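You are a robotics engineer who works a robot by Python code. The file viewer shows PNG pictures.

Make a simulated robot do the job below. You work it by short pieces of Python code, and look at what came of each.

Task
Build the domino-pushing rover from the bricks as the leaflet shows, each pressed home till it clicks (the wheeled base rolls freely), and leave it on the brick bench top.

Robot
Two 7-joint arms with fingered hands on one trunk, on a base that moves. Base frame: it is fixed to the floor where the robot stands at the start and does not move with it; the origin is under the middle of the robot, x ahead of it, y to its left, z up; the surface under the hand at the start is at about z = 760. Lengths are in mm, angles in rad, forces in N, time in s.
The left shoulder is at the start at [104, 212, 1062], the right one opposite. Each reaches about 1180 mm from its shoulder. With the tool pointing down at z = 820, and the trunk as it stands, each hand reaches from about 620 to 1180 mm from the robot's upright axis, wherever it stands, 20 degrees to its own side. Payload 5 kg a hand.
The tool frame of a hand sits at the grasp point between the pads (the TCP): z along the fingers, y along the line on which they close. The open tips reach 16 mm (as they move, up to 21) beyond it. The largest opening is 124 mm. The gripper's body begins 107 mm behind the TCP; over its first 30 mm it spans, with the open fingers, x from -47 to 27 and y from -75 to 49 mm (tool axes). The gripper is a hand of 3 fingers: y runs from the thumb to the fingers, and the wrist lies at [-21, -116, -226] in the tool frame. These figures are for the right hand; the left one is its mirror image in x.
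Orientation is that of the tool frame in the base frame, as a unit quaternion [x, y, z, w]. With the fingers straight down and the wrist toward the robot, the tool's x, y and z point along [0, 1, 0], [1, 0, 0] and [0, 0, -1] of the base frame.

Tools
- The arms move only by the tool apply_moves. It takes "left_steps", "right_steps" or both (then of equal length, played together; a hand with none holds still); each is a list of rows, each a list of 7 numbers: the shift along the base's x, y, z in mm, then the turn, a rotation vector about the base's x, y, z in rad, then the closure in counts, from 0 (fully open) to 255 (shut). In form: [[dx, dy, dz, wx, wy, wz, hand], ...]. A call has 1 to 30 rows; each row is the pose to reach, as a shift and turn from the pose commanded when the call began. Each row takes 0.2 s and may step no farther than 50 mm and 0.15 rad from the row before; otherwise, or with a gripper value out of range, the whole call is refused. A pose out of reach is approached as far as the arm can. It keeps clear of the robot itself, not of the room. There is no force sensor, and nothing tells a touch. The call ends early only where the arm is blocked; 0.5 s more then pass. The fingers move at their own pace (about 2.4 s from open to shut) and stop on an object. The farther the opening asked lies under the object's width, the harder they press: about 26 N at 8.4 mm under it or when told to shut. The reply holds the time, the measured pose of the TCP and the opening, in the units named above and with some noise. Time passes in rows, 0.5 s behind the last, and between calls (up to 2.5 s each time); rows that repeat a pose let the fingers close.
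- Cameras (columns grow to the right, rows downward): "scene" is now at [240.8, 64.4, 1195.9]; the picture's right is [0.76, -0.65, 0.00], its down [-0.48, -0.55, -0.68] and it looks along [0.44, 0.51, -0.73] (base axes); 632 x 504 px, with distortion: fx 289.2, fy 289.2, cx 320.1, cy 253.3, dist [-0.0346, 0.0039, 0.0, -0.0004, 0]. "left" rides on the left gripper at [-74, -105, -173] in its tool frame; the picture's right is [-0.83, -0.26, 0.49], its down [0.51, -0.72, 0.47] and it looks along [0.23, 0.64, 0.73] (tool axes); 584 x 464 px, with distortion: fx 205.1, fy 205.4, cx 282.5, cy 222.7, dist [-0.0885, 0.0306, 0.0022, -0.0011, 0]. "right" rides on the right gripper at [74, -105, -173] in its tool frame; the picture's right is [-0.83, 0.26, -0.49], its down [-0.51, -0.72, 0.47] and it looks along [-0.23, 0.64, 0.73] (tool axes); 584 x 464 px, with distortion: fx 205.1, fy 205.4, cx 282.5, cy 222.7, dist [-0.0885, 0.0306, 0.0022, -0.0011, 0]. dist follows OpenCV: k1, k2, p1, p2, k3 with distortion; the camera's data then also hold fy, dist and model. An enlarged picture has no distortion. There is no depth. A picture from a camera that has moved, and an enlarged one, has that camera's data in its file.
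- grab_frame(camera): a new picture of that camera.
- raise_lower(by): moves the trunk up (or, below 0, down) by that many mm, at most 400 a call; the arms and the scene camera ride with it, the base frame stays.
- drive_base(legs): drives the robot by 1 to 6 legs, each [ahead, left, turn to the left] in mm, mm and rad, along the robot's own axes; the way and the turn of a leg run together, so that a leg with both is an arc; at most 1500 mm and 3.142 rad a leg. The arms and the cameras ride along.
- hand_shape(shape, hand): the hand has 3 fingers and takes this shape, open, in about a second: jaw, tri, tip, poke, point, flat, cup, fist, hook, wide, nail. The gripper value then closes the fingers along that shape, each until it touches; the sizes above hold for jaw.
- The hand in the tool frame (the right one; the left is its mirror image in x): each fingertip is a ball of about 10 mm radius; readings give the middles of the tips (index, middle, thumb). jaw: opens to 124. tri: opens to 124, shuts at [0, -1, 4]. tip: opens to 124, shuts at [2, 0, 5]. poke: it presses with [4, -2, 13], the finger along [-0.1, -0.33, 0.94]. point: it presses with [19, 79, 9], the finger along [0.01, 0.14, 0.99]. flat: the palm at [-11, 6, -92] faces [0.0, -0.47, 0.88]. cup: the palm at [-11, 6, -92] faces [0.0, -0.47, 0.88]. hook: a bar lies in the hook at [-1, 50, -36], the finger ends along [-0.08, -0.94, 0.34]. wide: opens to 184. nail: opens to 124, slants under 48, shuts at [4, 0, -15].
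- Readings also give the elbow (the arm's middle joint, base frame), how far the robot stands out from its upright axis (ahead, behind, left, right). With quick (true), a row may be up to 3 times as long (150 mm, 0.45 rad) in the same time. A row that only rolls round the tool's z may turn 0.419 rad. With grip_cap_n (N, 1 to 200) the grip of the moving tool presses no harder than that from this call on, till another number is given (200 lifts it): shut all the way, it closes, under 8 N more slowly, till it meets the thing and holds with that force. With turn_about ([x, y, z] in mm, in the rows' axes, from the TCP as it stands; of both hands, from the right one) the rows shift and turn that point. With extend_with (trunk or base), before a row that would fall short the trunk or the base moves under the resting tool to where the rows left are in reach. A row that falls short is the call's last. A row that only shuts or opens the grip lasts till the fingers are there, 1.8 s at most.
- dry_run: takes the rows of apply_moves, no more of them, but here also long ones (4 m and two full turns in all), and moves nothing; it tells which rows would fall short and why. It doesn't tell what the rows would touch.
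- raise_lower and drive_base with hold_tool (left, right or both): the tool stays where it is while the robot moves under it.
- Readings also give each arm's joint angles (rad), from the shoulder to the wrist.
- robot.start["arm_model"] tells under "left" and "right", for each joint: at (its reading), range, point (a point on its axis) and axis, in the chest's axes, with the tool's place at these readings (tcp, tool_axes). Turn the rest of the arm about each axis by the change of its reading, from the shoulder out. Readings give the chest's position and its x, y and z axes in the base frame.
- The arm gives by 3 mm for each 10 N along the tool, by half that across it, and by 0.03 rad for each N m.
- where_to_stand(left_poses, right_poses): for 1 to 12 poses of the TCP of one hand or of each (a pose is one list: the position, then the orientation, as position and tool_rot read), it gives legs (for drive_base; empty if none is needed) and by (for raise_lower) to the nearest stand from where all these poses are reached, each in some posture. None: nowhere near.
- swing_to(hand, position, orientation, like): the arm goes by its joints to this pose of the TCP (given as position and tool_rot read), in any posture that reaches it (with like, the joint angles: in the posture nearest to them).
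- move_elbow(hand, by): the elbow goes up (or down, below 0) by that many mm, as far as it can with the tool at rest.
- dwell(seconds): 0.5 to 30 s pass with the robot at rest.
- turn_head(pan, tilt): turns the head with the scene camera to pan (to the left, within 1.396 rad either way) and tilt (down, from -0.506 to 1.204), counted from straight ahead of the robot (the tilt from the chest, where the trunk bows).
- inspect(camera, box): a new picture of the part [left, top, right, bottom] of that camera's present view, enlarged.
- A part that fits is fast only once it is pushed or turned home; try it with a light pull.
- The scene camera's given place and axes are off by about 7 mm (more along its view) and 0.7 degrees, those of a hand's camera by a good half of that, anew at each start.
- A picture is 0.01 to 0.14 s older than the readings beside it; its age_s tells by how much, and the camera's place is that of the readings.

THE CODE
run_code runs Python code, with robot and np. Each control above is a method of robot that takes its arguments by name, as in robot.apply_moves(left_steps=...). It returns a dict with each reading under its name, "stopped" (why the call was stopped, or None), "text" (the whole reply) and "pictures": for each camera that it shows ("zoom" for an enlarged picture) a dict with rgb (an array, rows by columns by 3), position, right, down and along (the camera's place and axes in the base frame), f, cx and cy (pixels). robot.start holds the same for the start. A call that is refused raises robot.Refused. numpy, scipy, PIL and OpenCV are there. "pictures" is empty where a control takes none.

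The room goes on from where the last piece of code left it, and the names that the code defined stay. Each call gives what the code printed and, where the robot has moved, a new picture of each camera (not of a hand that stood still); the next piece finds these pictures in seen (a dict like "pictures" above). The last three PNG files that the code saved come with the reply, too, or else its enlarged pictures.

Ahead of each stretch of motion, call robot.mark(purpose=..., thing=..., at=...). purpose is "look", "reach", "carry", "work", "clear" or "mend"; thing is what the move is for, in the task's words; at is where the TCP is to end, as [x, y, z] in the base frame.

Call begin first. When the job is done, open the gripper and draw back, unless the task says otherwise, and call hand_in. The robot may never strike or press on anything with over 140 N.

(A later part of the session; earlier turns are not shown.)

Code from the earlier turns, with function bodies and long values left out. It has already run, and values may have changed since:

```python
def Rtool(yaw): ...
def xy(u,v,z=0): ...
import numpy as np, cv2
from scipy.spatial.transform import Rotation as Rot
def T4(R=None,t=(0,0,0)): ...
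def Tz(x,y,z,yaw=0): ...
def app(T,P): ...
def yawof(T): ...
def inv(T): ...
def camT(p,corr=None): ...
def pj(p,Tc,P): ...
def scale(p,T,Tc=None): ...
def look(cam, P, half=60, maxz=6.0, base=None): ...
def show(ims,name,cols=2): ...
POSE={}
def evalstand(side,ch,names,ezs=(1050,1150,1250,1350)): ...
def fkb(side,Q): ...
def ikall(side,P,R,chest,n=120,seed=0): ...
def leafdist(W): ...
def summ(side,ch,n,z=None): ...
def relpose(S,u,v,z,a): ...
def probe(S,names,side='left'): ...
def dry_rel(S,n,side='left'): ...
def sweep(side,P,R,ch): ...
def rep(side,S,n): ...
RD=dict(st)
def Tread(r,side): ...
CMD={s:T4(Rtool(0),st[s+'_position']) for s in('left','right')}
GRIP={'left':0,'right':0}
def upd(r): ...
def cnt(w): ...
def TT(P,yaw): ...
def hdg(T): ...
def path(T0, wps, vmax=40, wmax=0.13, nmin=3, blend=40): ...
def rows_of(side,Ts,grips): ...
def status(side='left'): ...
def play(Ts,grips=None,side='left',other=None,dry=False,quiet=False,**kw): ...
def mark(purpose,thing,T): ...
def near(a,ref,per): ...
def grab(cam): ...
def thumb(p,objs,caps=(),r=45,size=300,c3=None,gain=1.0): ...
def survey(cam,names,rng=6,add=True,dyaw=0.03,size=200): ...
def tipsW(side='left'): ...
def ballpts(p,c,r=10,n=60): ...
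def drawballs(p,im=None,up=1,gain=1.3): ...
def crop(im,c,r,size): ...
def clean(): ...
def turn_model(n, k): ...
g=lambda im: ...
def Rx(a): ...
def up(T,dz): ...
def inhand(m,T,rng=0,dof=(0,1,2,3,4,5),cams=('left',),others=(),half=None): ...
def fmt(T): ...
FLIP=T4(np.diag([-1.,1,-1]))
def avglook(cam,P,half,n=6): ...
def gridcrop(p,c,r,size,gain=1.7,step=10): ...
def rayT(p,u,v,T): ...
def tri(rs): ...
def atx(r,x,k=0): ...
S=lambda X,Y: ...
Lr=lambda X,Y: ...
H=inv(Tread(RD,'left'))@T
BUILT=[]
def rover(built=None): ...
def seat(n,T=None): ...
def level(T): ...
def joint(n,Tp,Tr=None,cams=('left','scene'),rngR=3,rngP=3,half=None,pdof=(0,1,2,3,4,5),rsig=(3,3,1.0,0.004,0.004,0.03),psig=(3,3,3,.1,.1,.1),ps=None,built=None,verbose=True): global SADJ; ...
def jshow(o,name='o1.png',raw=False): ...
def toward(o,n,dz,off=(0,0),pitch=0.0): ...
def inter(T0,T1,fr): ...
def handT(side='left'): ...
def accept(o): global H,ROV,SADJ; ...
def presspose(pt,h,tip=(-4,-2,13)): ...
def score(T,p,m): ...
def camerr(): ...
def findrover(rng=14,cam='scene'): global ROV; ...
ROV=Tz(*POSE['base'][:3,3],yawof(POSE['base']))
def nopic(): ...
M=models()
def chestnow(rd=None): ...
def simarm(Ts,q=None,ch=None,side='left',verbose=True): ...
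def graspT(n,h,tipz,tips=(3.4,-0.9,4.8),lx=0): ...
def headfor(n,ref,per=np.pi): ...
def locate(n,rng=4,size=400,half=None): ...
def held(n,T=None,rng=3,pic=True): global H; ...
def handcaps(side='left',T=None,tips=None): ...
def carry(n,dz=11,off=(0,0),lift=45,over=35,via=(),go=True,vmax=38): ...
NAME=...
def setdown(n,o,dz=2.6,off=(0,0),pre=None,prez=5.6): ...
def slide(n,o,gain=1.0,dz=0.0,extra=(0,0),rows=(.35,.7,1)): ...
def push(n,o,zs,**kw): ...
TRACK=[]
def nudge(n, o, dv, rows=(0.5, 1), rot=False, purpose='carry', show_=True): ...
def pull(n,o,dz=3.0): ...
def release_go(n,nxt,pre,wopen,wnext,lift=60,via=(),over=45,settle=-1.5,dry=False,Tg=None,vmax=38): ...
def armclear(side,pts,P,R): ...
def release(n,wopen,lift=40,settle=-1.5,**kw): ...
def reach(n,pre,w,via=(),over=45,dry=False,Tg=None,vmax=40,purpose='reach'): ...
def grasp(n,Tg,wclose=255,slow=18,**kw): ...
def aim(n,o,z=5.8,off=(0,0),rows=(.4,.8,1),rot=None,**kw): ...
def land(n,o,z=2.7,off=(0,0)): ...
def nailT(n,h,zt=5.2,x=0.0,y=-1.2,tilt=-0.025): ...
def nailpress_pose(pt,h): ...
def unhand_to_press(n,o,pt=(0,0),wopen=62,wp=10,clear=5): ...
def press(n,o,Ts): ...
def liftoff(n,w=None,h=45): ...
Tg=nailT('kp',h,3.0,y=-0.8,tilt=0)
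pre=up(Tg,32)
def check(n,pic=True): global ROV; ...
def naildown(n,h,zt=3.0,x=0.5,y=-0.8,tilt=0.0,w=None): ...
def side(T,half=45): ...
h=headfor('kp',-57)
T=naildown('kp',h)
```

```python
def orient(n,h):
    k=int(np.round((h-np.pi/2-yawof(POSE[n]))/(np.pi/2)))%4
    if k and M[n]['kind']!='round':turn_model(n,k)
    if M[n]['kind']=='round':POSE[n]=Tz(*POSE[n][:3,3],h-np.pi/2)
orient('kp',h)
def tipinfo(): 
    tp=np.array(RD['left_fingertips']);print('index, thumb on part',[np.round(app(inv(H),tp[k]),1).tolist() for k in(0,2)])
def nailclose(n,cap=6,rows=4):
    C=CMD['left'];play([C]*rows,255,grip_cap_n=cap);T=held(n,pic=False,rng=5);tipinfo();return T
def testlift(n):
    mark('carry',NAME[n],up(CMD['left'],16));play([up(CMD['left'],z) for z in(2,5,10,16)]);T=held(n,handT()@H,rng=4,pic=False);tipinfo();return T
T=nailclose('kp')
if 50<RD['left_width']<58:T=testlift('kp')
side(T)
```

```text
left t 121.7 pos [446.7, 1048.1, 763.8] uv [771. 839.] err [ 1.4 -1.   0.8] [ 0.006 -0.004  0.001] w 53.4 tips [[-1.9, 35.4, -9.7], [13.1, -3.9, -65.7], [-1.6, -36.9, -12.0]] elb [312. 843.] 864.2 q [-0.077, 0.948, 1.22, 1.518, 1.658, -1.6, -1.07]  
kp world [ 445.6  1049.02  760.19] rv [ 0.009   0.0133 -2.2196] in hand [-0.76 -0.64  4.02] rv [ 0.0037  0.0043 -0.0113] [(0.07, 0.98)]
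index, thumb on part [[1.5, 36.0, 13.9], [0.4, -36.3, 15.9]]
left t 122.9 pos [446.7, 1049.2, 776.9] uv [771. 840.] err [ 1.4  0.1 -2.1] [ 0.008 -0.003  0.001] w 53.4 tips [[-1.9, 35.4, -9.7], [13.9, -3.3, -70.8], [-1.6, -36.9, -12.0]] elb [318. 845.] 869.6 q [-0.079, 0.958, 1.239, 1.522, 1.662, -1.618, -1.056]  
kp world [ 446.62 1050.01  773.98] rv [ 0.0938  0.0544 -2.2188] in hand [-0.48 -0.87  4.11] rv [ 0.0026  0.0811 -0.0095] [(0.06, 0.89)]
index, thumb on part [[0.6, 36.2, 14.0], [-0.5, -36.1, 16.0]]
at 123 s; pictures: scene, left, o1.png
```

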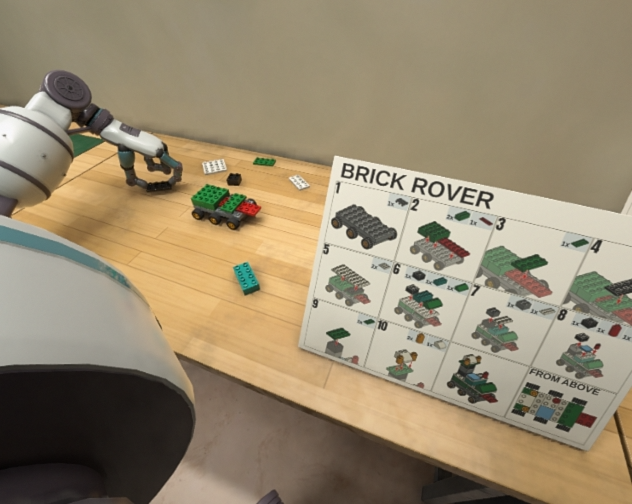

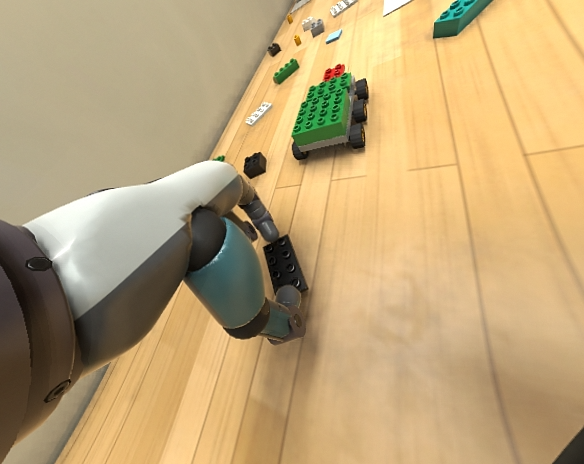

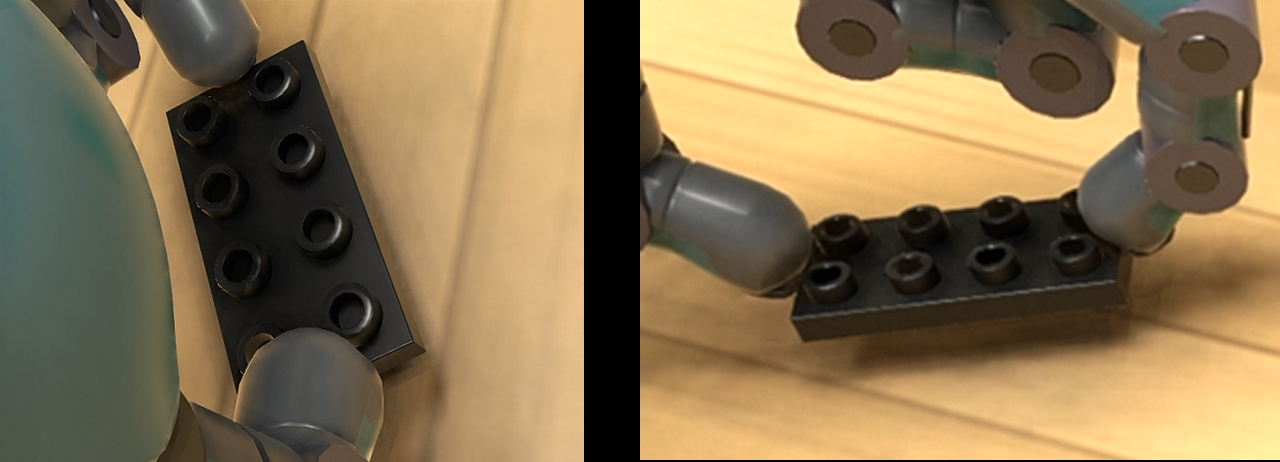

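```python
def hover(n,**kw):
    carry(n,**kw);o=joint(n,handT()@H);accept(o);print('in hand',fmt(H@FLIP));return o
def settle(n,o,off=(0,0),maxit=3):
    # approach in the air, then land
    for it in range(maxit):
        E=o['E'];rv=np.abs(Rot.from_matrix(E[:3,:3]).as_rotvec())
        if M[n]['kind']=='round':rv=rv[:2]/3
        if np.abs(E[:2,3]).max()<1.6 and 4.5<E[2,3]<6.6 and rv.max()<0.02 and (len(rv)<3 or rv[2]<0.012):break
        if E[2,3]<4.5 and np.abs(E[:2,3]).max()<0.45:jshow(o);return o
        if min(x[2] for x in o['q'])<0.7 or np.abs(E[:2,3]).max()>7:print('CHECK FIT');jshow(o);return o
        o=aim(n,o,z=5.8,off=off,show_=False,rot=True if len(rv)==3 and rv[2]>=0.008 else None)
    else:
        jshow(o);return o
    return land(n,o)
o=hover('kp',dz=8,lift=62,over=30,vmax=28)
o=settle('kp',o)
```

```text
sim: end elbow [286. 839.] 852 lowest elbow over bench None leaflet clear 185 err 0.0 q [-0.11  0.89  1.1   2.31  1.04 -1.44  0.57]
left t 126.3 pos [505.3, 806.2, 818.6] uv [745. 592.] err [-0.8 -0.8  1.3] [0.005 0.005 0.   ] w 53.4 tips [[-1.9, 35.4, -9.7], [13.9, -3.3, -70.8], [-1.6, -36.9, -12.0]] elb [287. 839.] 850.6 q [-0.115, 0.894, 1.098, 2.314, 1.038, -1.445, 0.578]  
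kp off seat [-0.64 -0.32  7.89] rv [-0.0019  0.027  -0.0026] sd [0.09 0.14 0.16]
  rover moved [-0.22 -0.06  0.64] [0.0027 0.0018 0.0022] sa [-0.1  0.9  1.4] [('lR', 825, 0.98, 0.08), ('lP', 455, 0.97, 0.06), ('sR', 1564, 0.97, 0.19), ('sP', 511, 0.97, 0.15)]
in hand [-0.21 -0.72  4.61] rv [-0.0013  0.1035 -0.008 ]
left t 127.0 pos [506.9, 806.4, 814.7] uv [747. 591.] err [ 0.3 -0.2 -0.6] [ 0.002  0.002 -0.003] w 53.4 tips [[-1.9, 35.4, -9.7], [13.9, -3.3, -70.8], [-1.6, -36.9, -12.0]] elb [283. 837.] 846.9 q [-0.108, 0.88, 1.098, 2.307, 1.056, -1.431, 0.572]  
kp off seat [ 0.02 -0.07  5.56] rv [-0.0008  0.0009 -0.0031] sd [0.08 0.14 0.16]
  rover moved [0.13 0.82 0.04] [ 0.0029  0.0016 -0.0008] sa [0.6 0.5 1.7] [('lR', 816, 0.97, 0.08), ('lP', 464, 0.97, 0.06), ('sR', 1502, 0.97, 0.19), ('sP', 504, 0.96, 0.14)]
{'cmd': array([ 0.64,  0.32, -2.09]), 'act': array([ 0.66,  0.25, -2.33]), 'dread': array([-0.17,  1.2 , -1.86]), 'rot': True}
left t 127.8 pos [506.1, 807.0, 812.7] uv [746. 592.] err [-0.6  0.3  0.3] [ 0.003  0.    -0.003] w 53.2 tips [[-1.9, 35.4, -9.7], [13.9, -3.3, -70.8], [-1.6, -36.9, -12.0]] elb [281. 838.] 847.8 q [-0.11, 0.874, 1.096, 2.307, 1.052, -1.428, 0.567]  
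kp off seat [-0.98 -0.51  4.15] rv [-0.0044 -0.0064  0.0091] sd [0.08 0.13 0.16]
  rover moved [ 1.96 -0.41 -0.42] [0.0021 0.0018 0.0009] sa [ 0.7 -0.8  1.3] [('lR', 800, 0.97, 0.08), ('lP', 483, 0.96, 0.06), ('sR', 1474, 0.96, 0.18), ('sP', 518, 0.96, 0.14)]
{'cmd': array([-0.02,  0.07, -2.86]), 'act': array([-1.  , -0.44, -1.41]), 'land': True}
at 128 s; pictures: scene, left, o1.png
```

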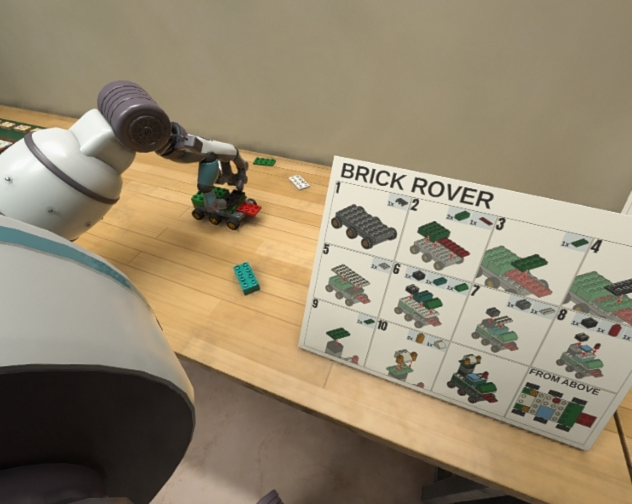

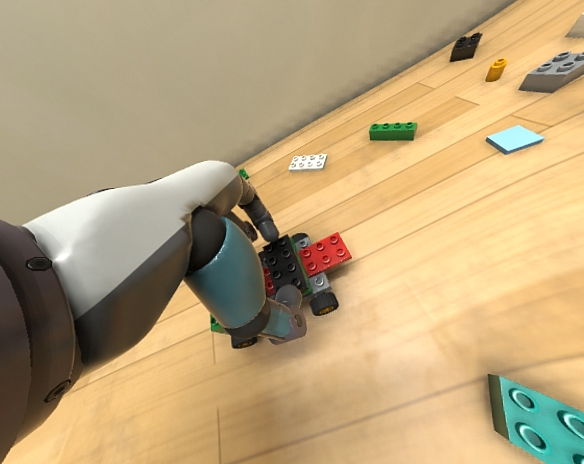

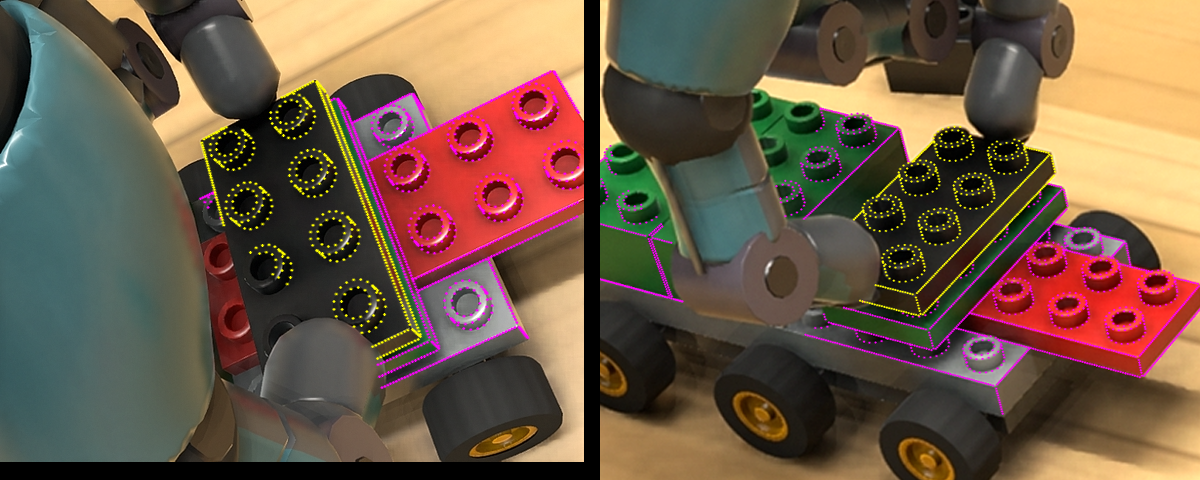

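```python
def hop(n,o,lift=2.8,dz=0.0):
    E0=o['E'].copy();R=level(o['Tr'])[:3,:3];C=CMD['left'];lat=R@np.array([-E0[0,3],-E0[1,3],0]);yaw=yawof(E0) if M[n]['kind']!='round' else 0
    c=o['Tp'][:3,3];Rz=T4(None,c)@Tz(0,0,0,-yaw if abs(yaw)>0.007 else 0)@T4(None,-c);F=T4(None,lat)@Rz@C
    mark('work',NAME[n],up(F,dz));r=play([up(C,lift),up(F,lift),up(F,lift*.5),up(F,dz)])
    o=joint(n,handT()@H,rngR=2.5,rngP=2);accept(o);jshow(o);rec=dict(cmd=np.round(-E0[:2,3],2),act=np.round(o['E'][:3,3]-E0[:3,3],2),hop=True);TRACK.append(rec);print(rec);return o
o=hop('kp',o)
```

```text
left t 129.0 pos [507.1, 807.4, 812.6] uv [747. 592.] err [-0.4  1.5  0.2] [ 0.005 -0.001  0.   ] w 53.2 tips [[-1.9, 35.4, -9.7], [13.9, -3.3, -70.8], [-1.6, -36.9, -12.0]] elb [282. 838.] 846.5 q [-0.108, 0.878, 1.094, 2.302, 1.058, -1.424, 0.559]  
kp off seat [-0.52  0.89  4.09] rv [-0.0061  0.001   0.0001] sd [0.08 0.14 0.16]
  rover moved [-0.89 -0.24 -0.23] [0.0027 0.0022 0.0003] sa [-0.  -0.7  1.3] [('lR', 826, 0.98, 0.08), ('lP', 479, 0.96, 0.06), ('sR', 1496, 0.97, 0.19), ('sP', 516, 0.96, 0.14)]
{'cmd': array([0.98, 0.51]), 'act': array([ 0.45,  1.4 , -0.06]), 'hop': True}
at 129 s; pictures: scene, o1.png
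```

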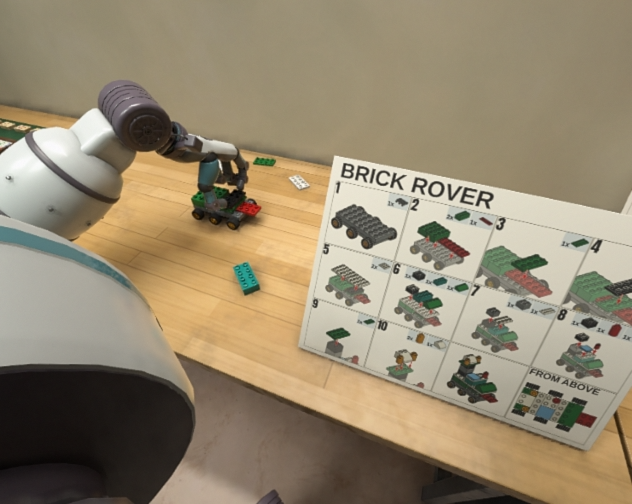

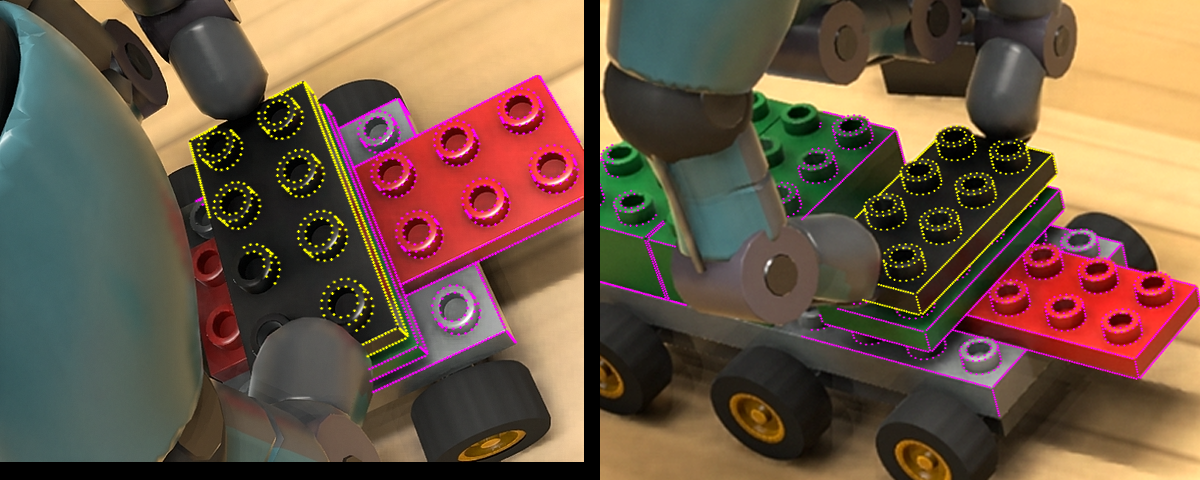

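```python
o=nudge('kp',o,(0.5,-1.2,-0.3),rows=(.35,.7,1),purpose='work')
```

```text
left t 129.8 pos [506.2, 804.3, 812.3] uv [745. 589.] err [-0.3 -0.8  0.2] [ 0.005 -0.001  0.   ] w 53.2 tips [[-1.8, 37.3, -9.7], [13.9, -3.3, -70.8], [-1.6, -36.9, -12.0]] elb [282. 836.] 845.8 q [-0.108, 0.874, 1.094, 2.307, 1.056, -1.424, 0.56]  
kp off seat [-0.03 -0.    3.47] rv [-0.0065 -0.0096  0.0041] sd [0.08 0.14 0.16]
  rover moved [0.34 0.51 0.23] [ 0.0026  0.0026 -0.0013] sa [ 0.3 -0.3  1.5] [('lR', 806, 0.98, 0.08), ('lP', 460, 0.97, 0.06), ('sR', 1445, 0.97, 0.17), ('sP', 509, 0.95, 0.15)]
{'cmd': array([ 0.5, -1.2, -0.3]), 'act': array([ 0.5 , -0.89, -0.63]), 'dread': array([ 2.15, -0.65, -0.  ]), 'rot': False}
at 130 s; pictures: scene, o1.png
```

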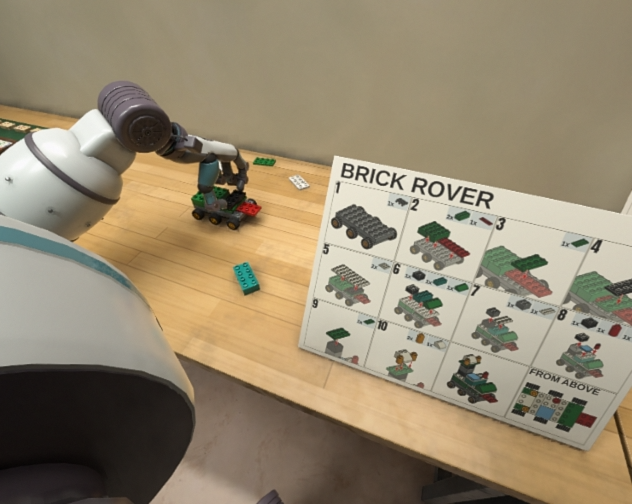

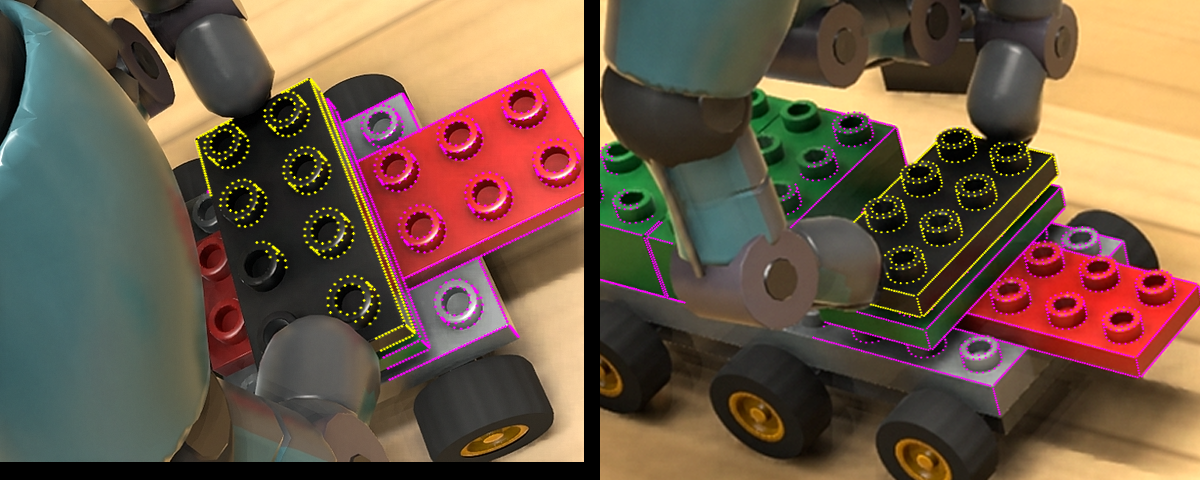

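```python
def nailpress_pose(pt,h): 
    R=Rtool(h);return T4(R,np.array(pt)-R@np.array([-4.3,-0.8,-5.5]))
Tp0=unhand_to_press('kp',o)
o=joint('kp',o['Tp'],rngR=3,rngP=2);accept(o)
if np.abs(o['E'][:2,3]).max()<0.5:o=press('kp',o,[up(Tp0,z) for z in(2,-1,-5,-9,-13,-17)])
else: jshow(o)
```

```text
left t 132.8 pos [505.6, 810.3, 819.1] uv [747. 595.] err [-0.3  1.1  0. ] [ 0.003  0.    -0.002] w 16.3 tips [[-4.7, 14.4, -15.7], [13.4, -4.1, -58.0], [-2.7, -20.1, -16.6]] elb [296. 846.] 867.3 q [-0.138, 0.927, 1.091, 2.332, 0.979, -1.475, 0.6]  
kp off seat [-0.04  0.01  3.45] rv [-0.0148 -0.0035  0.004 ] sd [0.09 0.14 0.18]
  rover moved [-0.49 -0.71  0.76] [ 0.0027  0.0018 -0.001 ] sa [-0.3 -0.4  2.1] [('lR', 853, 0.98, 0.07), ('lP', 408, 0.97, 0.07), ('sR', 1668, 0.97, 0.19), ('sP', 461, 0.95, 0.15)]
left t 134.5 pos [507.1, 808.0, 806.3] uv [748. 593.] err [ 1.2 -1.2  9.2] [ 0.003 -0.007  0.001] w 11.8 tips [[-5.8, 11.4, -18.4], [13.1, -4.9, -60.4], [-3.1, -11.8, -19.9]] elb [289. 845.] 860.4 q [-0.14, 0.911, 1.058, 2.33, 0.948, -1.44, 0.6]  
kp off seat [ 0.04 -0.34  0.53] rv [-0.0058  0.0209  0.0038] sd [0.11 0.18 0.21]
  rover moved [ 0.71  0.35 -0.67] [0.0019 0.0024 0.0003] sa [-0.4 -0.4  1.9] [('lR', 803, 0.98, 0.08), ('lP', 287, 0.98, 0.08), ('sR', 1591, 0.96, 0.19), ('sP', 347, 0.94, 0.17)]
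cam-based err [0.72 0.64 9.39]
tips on seat [[2.8, 13.2, 19.2], [-16.1, -3.5, 61.1], [0.1, -10.1, 20.5]]
at 135 s; pictures: scene, left, o1.png
```

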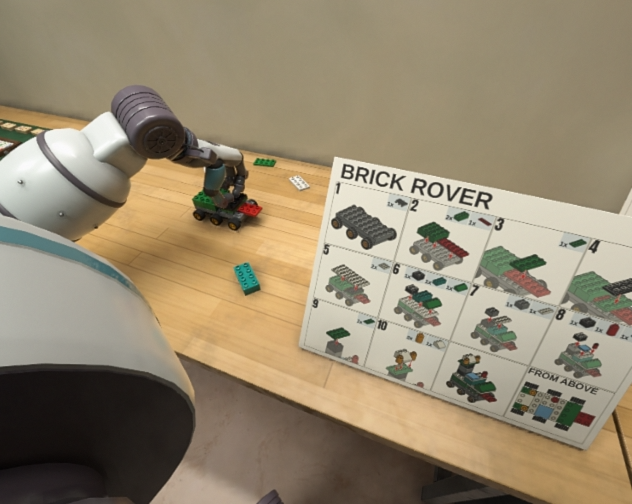

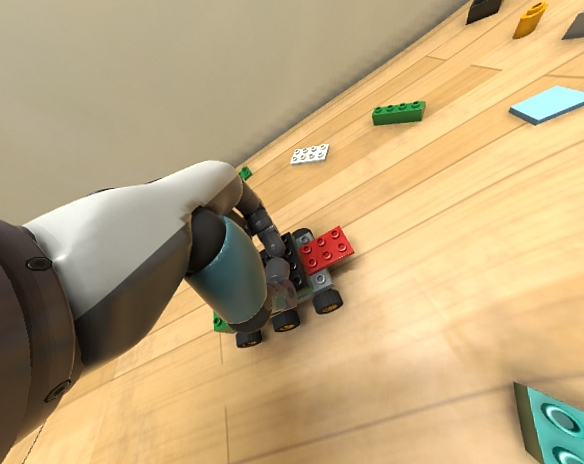

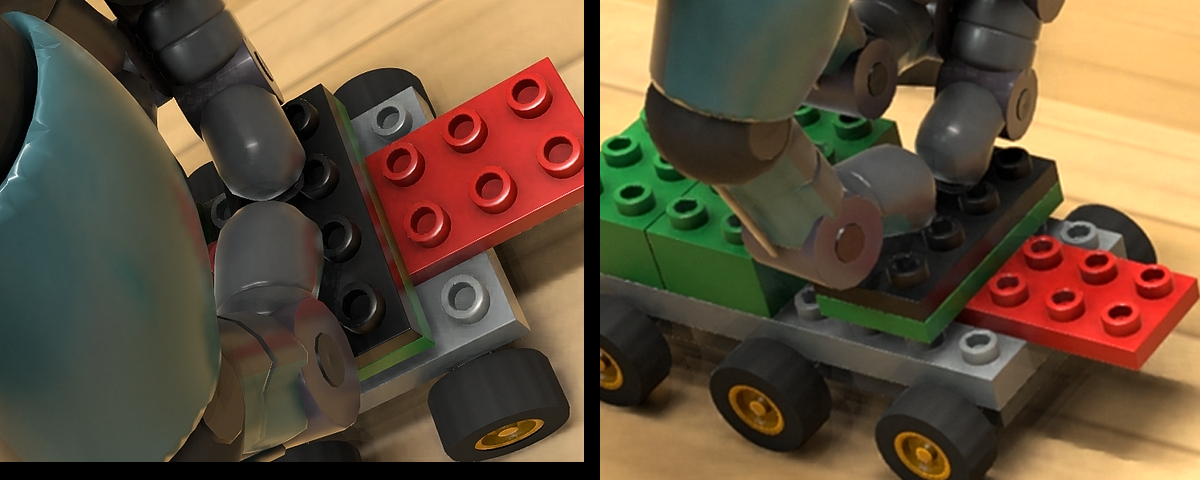

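```python
o=press('kp',o,[up(Tp0,z) for z in(-20,-23)])
```

```text
left t 135.5 pos [507.4, 807.9, 805.9] uv [748. 592.] err [ 1.5 -1.3 14.8] [ 0.003 -0.012 -0.   ] w 10.9 tips [[-6.2, 11.0, -18.8], [12.9, -4.2, -65.1], [-3.9, -11.3, -20.2]] elb [288. 843.] 861.3 q [-0.14, 0.908, 1.056, 2.33, 0.946, -1.435, 0.599]  
kp off seat [-0.03 -0.07  0.25] rv [-0.0062  0.0189  0.0037] sd [0.11 0.17 0.21]
  rover moved [0.68 0.77 0.65] [ 0.0022  0.0014 -0.0022] sa [ 0.4 -0.2  2.3] [('lR', 821, 0.98, 0.07), ('lP', 260, 0.99, 0.08), ('sR', 1593, 0.97, 0.19), ('sP', 322, 0.96, 0.18)]
cam-based err [ 1.78  0.29 16.1 ]
tips on seat [[2.7, 12.2, 18.6], [-16.4, -3.6, 64.7], [0.4, -10.1, 19.7]]
at 135 s; pictures: scene, o1.png
```

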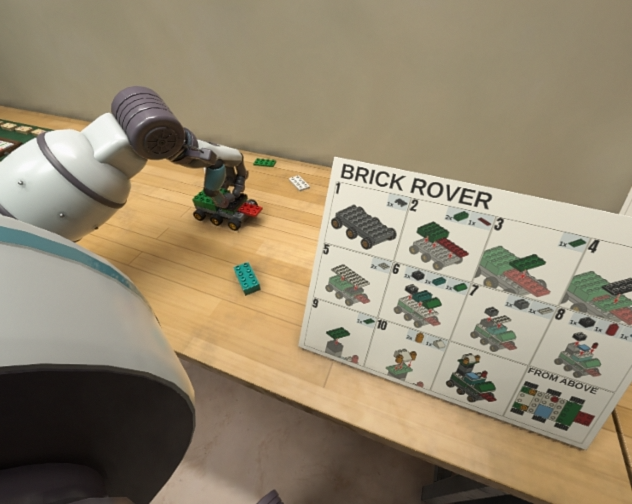

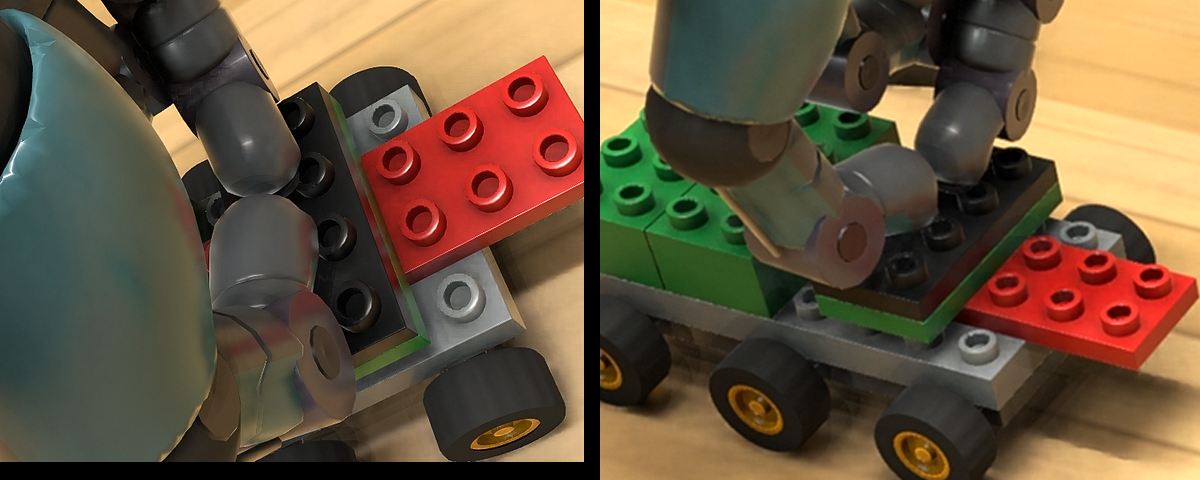

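```python
liftoff('kp',58)
o=check('kp')
```

```text
rover moved [-1.9 -0.3  0. ] 0.0003 [(0.2, 0.96)]
kp off seat [ 0.02 -0.07  0.11] rv [-0.0034  0.0046  0.0033] sd [0.09 0.11 0.15]
  rover moved [-0.01  0.03 -0.07] [ 0.0021  0.0007 -0.0001] sa [-0.4  0.2  1.9] [('lR', 983, 0.97, 0.08), ('lP', 581, 0.94, 0.11), ('sR', 1802, 0.96, 0.2), ('sP', 643, 0.97, 0.2)]
at 137 s; pictures: scene, left, o1.png
```

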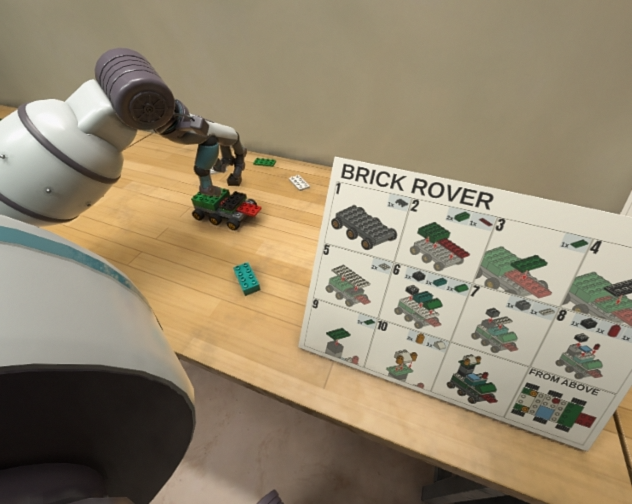

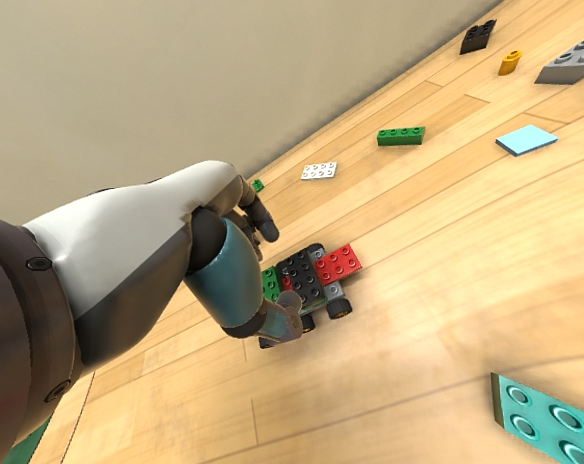

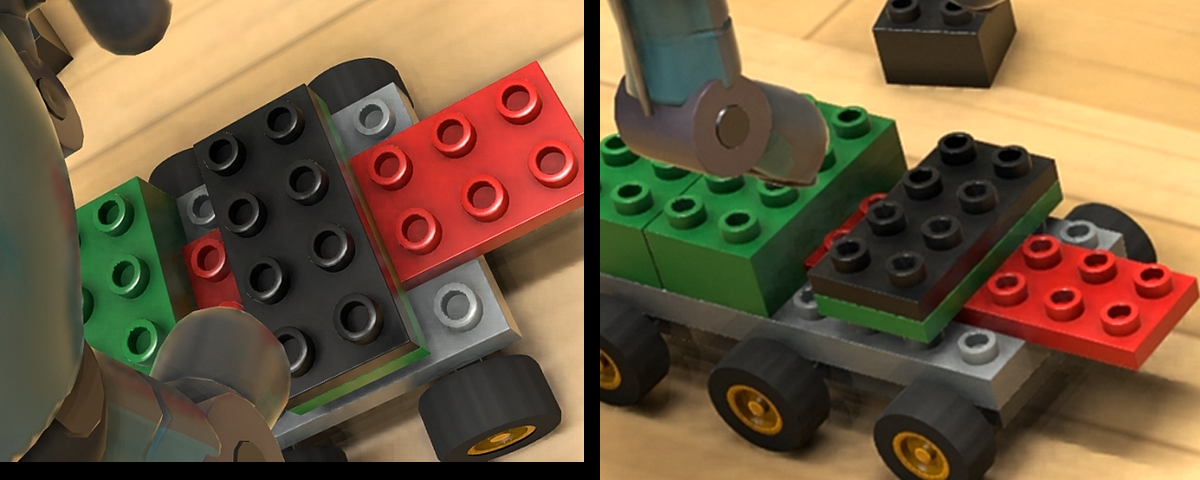

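```python
BUILT.append('kp')
for ref in(42,-48):
    h=headfor('w4A',ref,np.pi/2);Tg=nailT('w4A',h,3.0,y=-0.8,tilt=0);pre=up(Tg,32)
    reach('w4A',pre,58,over=55,Tg=Tg,dry=True)
nopic()
```

```text
sim: end elbow [402. 847.] 936 lowest elbow over bench 890 leaflet clear 176 err 0.0 q [-0.07  1.2   0.86  1.74  0.73 -1.42  1.12]
11 rows: every row is in reach
left fingertips at the last pose, as now bent (base frame): [[629.0, 1074.0, 768.0], [597.0, 1043.0, 819.0], [591.0, 1005.0, 771.0]]
sim: end elbow [421. 841.] 941 lowest elbow over bench 892 leaflet clear 183 err 0.0 q [ 0.02  1.23  0.88  1.33  1.74 -1.27 -0.88]
11 rows: every row is in reach
left fingertips at the last pose, as now bent (base frame): [[644.0, 1020.0, 768.0], [613.0, 1052.0, 819.0], [575.0, 1058.0, 771.0]]
at 137 s; pictures: scene, o1.png
```

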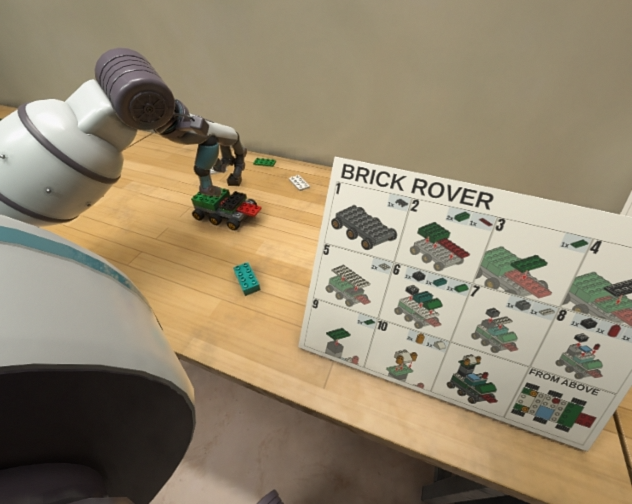

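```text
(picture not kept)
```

```python
orient('w4A',h)
reach('w4A',pre,58,over=55,Tg=Tg)
locate('w4A')
```

```text
sim: end elbow [421. 841.] 941 lowest elbow over bench 892 leaflet clear 183 err 0.0 q [ 0.02  1.23  0.88  1.33  1.74 -1.27 -0.88]
left t 139.7 pos [611.1, 1036.9, 794.0] uv [922. 774.] err [ 0.9 -2.6 -1. ] [ 0.001 -0.002  0.005] w 58.5 tips [[-0.7, 38.3, -5.5], [13.0, -3.6, -55.9], [-1.3, -41.0, -7.9]] elb [422. 842.] 946.9 q [0.007, 1.236, 0.948, 1.36, 1.717, -1.325, -0.836]  
w4A shift [ 2.1 -1.5] -0.002 [(0.09, 0.98)] free z 0.5
at 140 s; pictures: scene, left, o1.png
```

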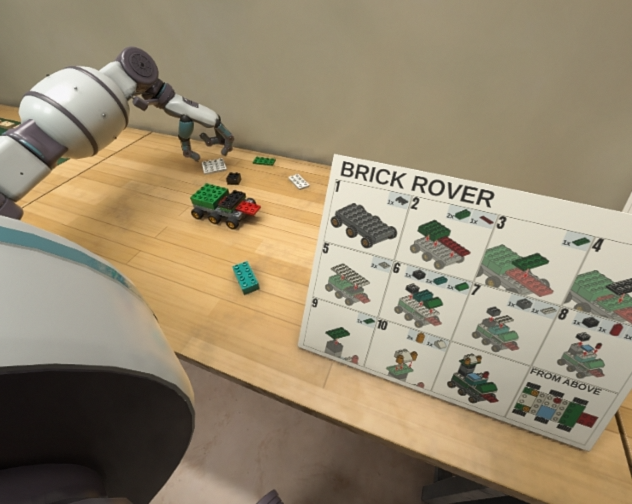

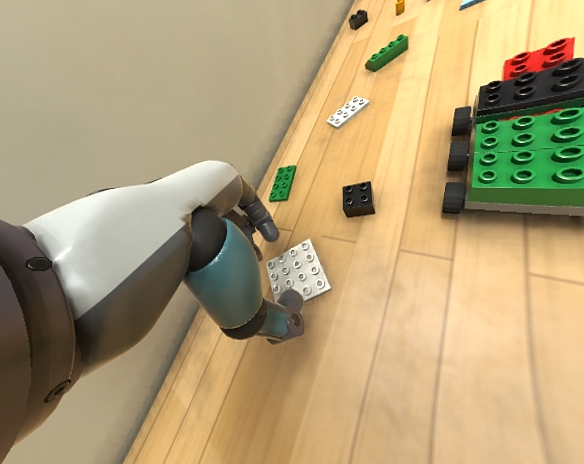

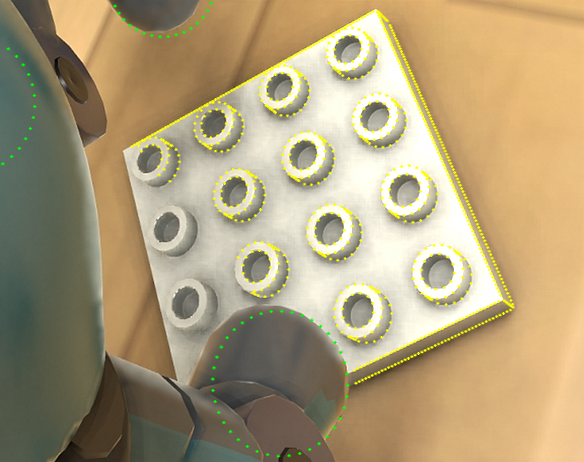

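```python
h=headfor('w4A',-48,np.pi/2);T=naildown('w4A',h,zt=2.6,x=0.3,tilt=-0.01);side(T)
```

```text
left t 141.4 pos [612.4, 1036.8, 764.2] uv [923. 773.] err [ 0.4 -0.9  1.6] [ 0.004  0.006 -0.002] w 57.7 tips [[-0.7, 38.3, -5.5], [13.0, -3.6, -55.9], [-2.2, -39.4, -8.4]] elb [422. 843.] 942.4 q [0.002, 1.232, 0.892, 1.34, 1.747, -1.271, -0.874]  
cam-based err [0.04 0.09 2.78]
w4A world [ 610.49 1039.04  759.75] rv [ 0.0028 -0.0053 -2.068 ] in hand [ 0.28 -2.    5.62] rv [-0.0014 -0.003  -0.0019] [(0.07, 0.98)]
index, thumb: height over bench [11.1, 14.1] y [40.3, -37.4]
at 141 s; pictures: scene, left, o1.png
```

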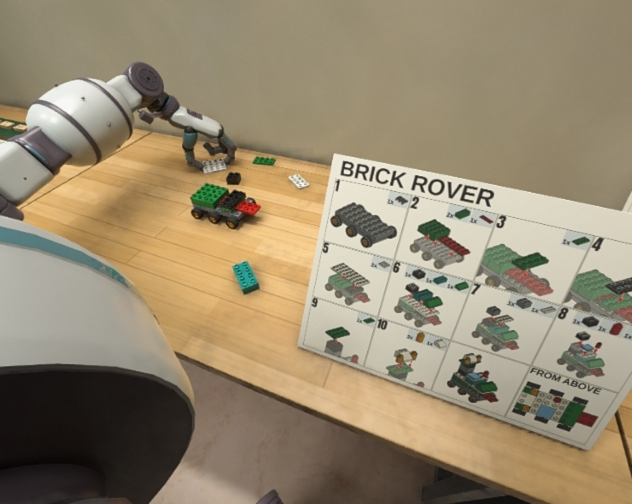

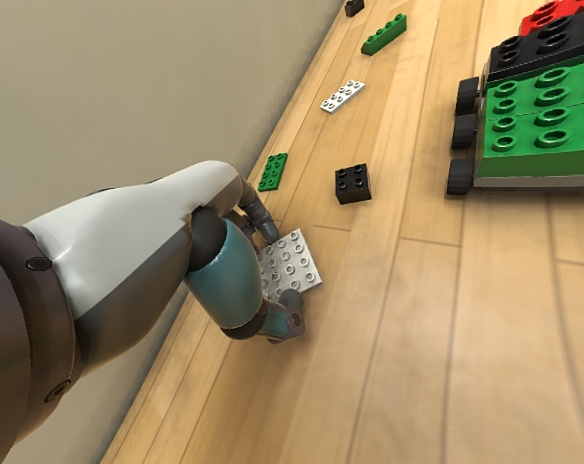

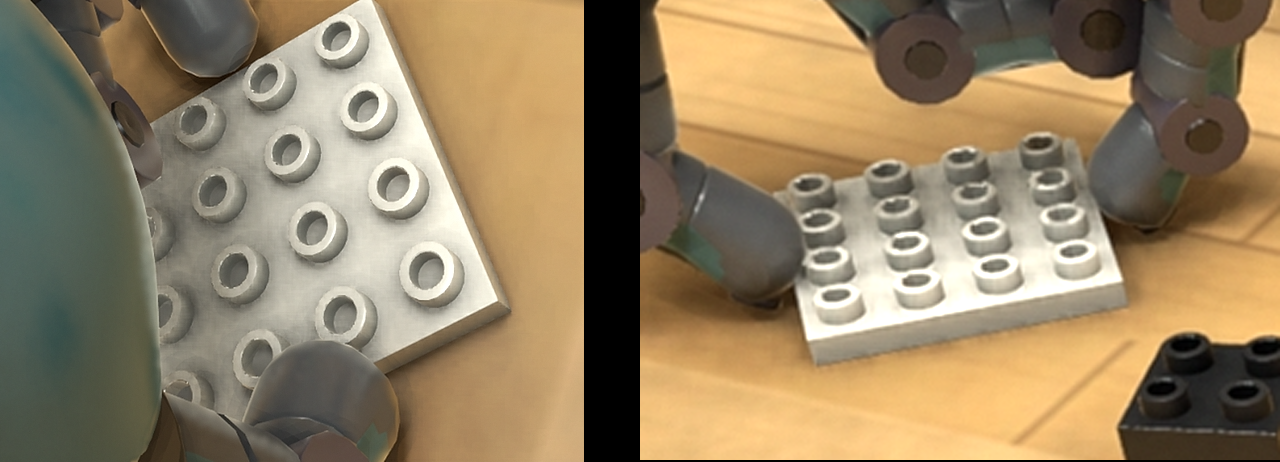

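```python
C=CMD['left'];C2=up(C,-0.7)@T4(None,(0,-0.8,0));play([C2,C2],quiet=True)
T=nailclose('w4A')
if 50<RD['left_width']<58:T=testlift('w4A')
side(T)
```

```text
left t 143.4 pos [612.7, 1038.3, 764.1] uv [924. 775.] err [1.4 0.2 2.2] [ 0.003 -0.004 -0.005] w 52.9 tips [[-1.9, 35.4, -12.3], [12.6, -5.1, -65.3], [-1.8, -39.0, -10.0]] elb [421. 843.] 938.9 q [0.005, 1.229, 0.89, 1.339, 1.751, -1.269, -0.885]  
w4A world [ 610.57 1037.88  759.44] rv [ 0.0027 -0.0041 -2.0774] in hand [-0.82 -1.54  4.11] rv [ 0.0055 -0.0032  0.0053] [(0.07, 0.98)]
index, thumb on part [[0.9, 36.9, 16.6], [1.2, -37.5, 13.9]]
left t 144.7 pos [611.6, 1038.9, 776.9] uv [923. 775.] err [ 0.3  0.8 -1. ] [ 0.003  0.001 -0.   ] w 51.1 tips [[-2.5, 33.0, -13.5], [12.4, -2.5, -69.5], [-2.2, -36.2, -10.7]] elb [421. 843.] 940.8 q [0.005, 1.232, 0.918, 1.342, 1.742, -1.295, -0.867]  
w4A world [ 610.44 1038.03  775.07] rv [ 0.0161 -0.0286 -2.0828] in hand [-0.68  0.26  4.72] rv [-0.0193 -0.0042  0.0127] [(0.06, 0.98)]
index, thumb on part [[1.5, 33.1, 17.6], [2.0, -36.1, 16.1]]
at 145 s; pictures: scene, left, o1.png
```

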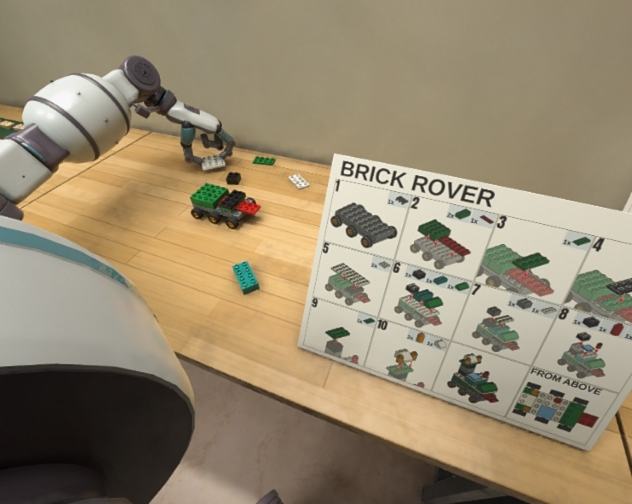

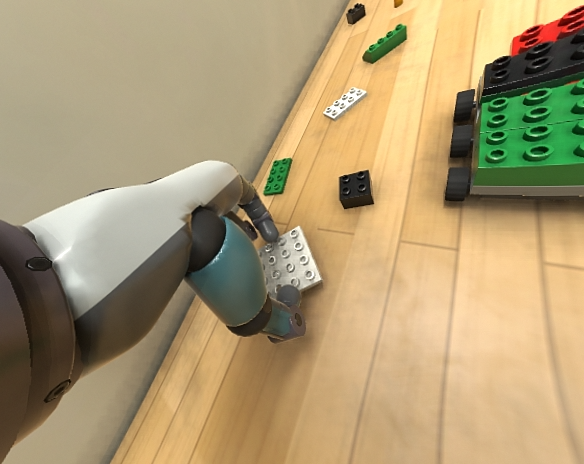

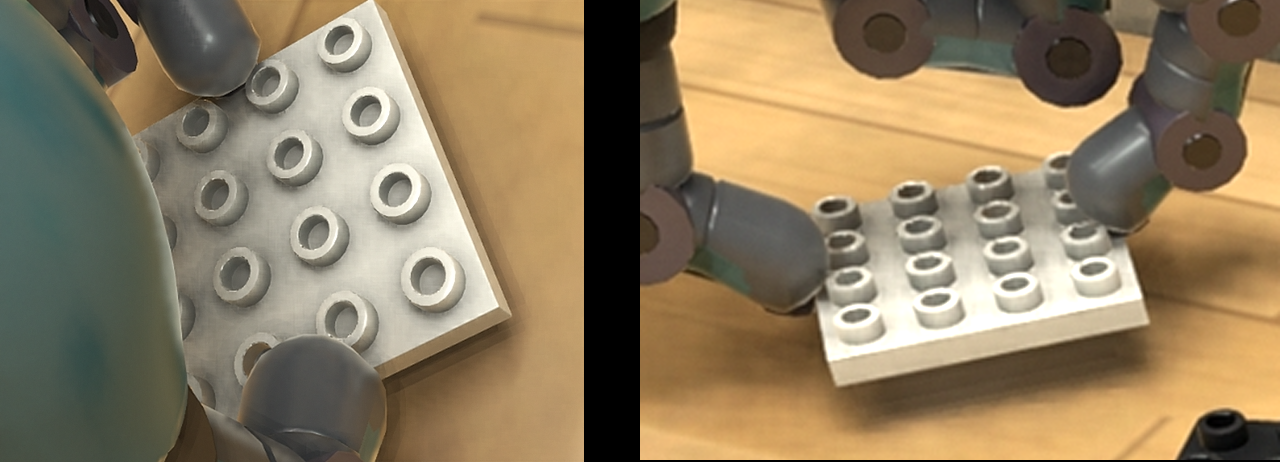

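```python
o=hover('w4A',dz=8,lift=62,over=26,vmax=26)
o=settle('w4A',o)
```

```text
sim: end elbow [272. 845.] 862 lowest elbow over bench 891 leaflet clear 233 err 0.0 q [-0.17  0.88  1.21  2.25  1.06 -1.48  0.46]
left t 148.0 pos [484.9, 866.3, 823.1] uv [746. 655.] err [-0.1 -1.6 -1.6] [-0.005  0.005  0.004] w 51.0 tips [[-2.5, 33.0, -13.5], [13.3, -3.1, -70.7], [-2.2, -36.2, -10.7]] elb [274. 844.] 860.5 q [-0.166, 0.885, 1.199, 2.244, 1.056, -1.484, 0.457]  
w4A off seat [-1.1  -0.16  8.39] rv [-0.0257 -0.0063  0.0023] sd [0.08 0.13 0.18]
  rover moved [ 0.47  1.25 -0.06] [0.0008 0.0027 0.0028] sa [0.9 0.3 1.7] [('lR', 821, 0.96, 0.11), ('lP', 640, 0.98, 0.06), ('sR', 2231, 0.97, 0.18), ('sP', 819, 0.96, 0.13)]
in hand [-0.73  0.32  4.27] rv [-0.0025 -0.0058  0.0098]
left t 148.9 pos [486.7, 866.6, 820.9] uv [748. 655.] err [ 1.3 -0.3 -1.1] [0.002 0.005 0.006] w 51.0 tips [[-2.5, 33.0, -13.5], [13.3, -3.1, -70.7], [-2.8, -37.6, -11.8]] elb [271. 843.] 859.8 q [-0.166, 0.867, 1.19, 2.26, 1.025, -1.461, 0.457]  
w4A off seat [0.13 0.36 5.3 ] rv [ 0.0012 -0.0056  0.0193] sd [0.08 0.13 0.18]
  rover moved [ 0.34 -2.11  0.04] [ 0.0008  0.0023 -0.0008] sa [-0.6  0.   1.1] [('lR', 812, 0.96, 0.11), ('lP', 653, 0.98, 0.05), ('sR', 2142, 0.97, 0.17), ('sP', 845, 0.97, 0.13)]
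{'cmd': array([ 1.1 ,  0.16, -2.59]), 'act': array([ 1.23,  0.52, -3.09]), 'dread': array([-0.75,  1.73,  0.51]), 'rot': True}
left t 149.8 pos [484.9, 865.9, 821.5] uv [746. 655.] err [-0.1 -1.1 -0.9] [ 0.003 -0.     0.005] w 51.0 tips [[-2.5, 33.0, -13.5], [13.3, -3.1, -70.7], [-2.8, -37.6, -11.8]] elb [267. 844.] 860.4 q [-0.166, 0.864, 1.196, 2.26, 1.035, -1.457, 0.438]  
w4A off seat [ 0.76 -0.97  5.94] rv [ 0.0011 -0.0048  0.0102] sd [0.08 0.13 0.18]
  rover moved [ 0.24  1.28 -0.54] [ 0.0013  0.0014 -0.0015] sa [0.6 0.  0.8] [('lR', 798, 0.96, 0.12), ('lP', 685, 0.97, 0.06), ('sR', 2141, 0.98, 0.18), ('sP', 855, 0.96, 0.13)]
{'cmd': array([-0.13, -0.36,  0.5 ]), 'act': array([ 0.63, -1.34,  0.64]), 'dread': array([ 0.26, -1.61,  0.17]), 'rot': True}
left t 150.8 pos [485.1, 867.4, 818.8] uv [747. 656.] err [-0.6 -0.6 -0.4] [0.001 0.004 0.005] w 51.0 tips [[-2.5, 33.0, -13.5], [13.3, -3.1, -70.7], [-2.8, -37.6, -11.8]] elb [266. 843.] 855.3 q [-0.166, 0.864, 1.19, 2.257, 1.033, -1.452, 0.436]  
w4A off seat [-0.02 -0.01  3.51] rv [ 0.0079 -0.0053 -0.0002] sd [0.08 0.13 0.18]
  rover moved [-1.78 -0.05 -0.29] [ 0.0012  0.0028 -0.0055] sa [-0.2  1.1  0.6] [('lR', 845, 0.97, 0.11), ('lP', 673, 0.98, 0.05), ('sR', 2110, 0.98, 0.18), ('sP', 845, 0.96, 0.13)]
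{'cmd': array([-0.76,  0.97, -3.24]), 'act': array([-0.78,  0.97, -2.43]), 'land': True}
at 151 s; pictures: scene, left, o1.png
```

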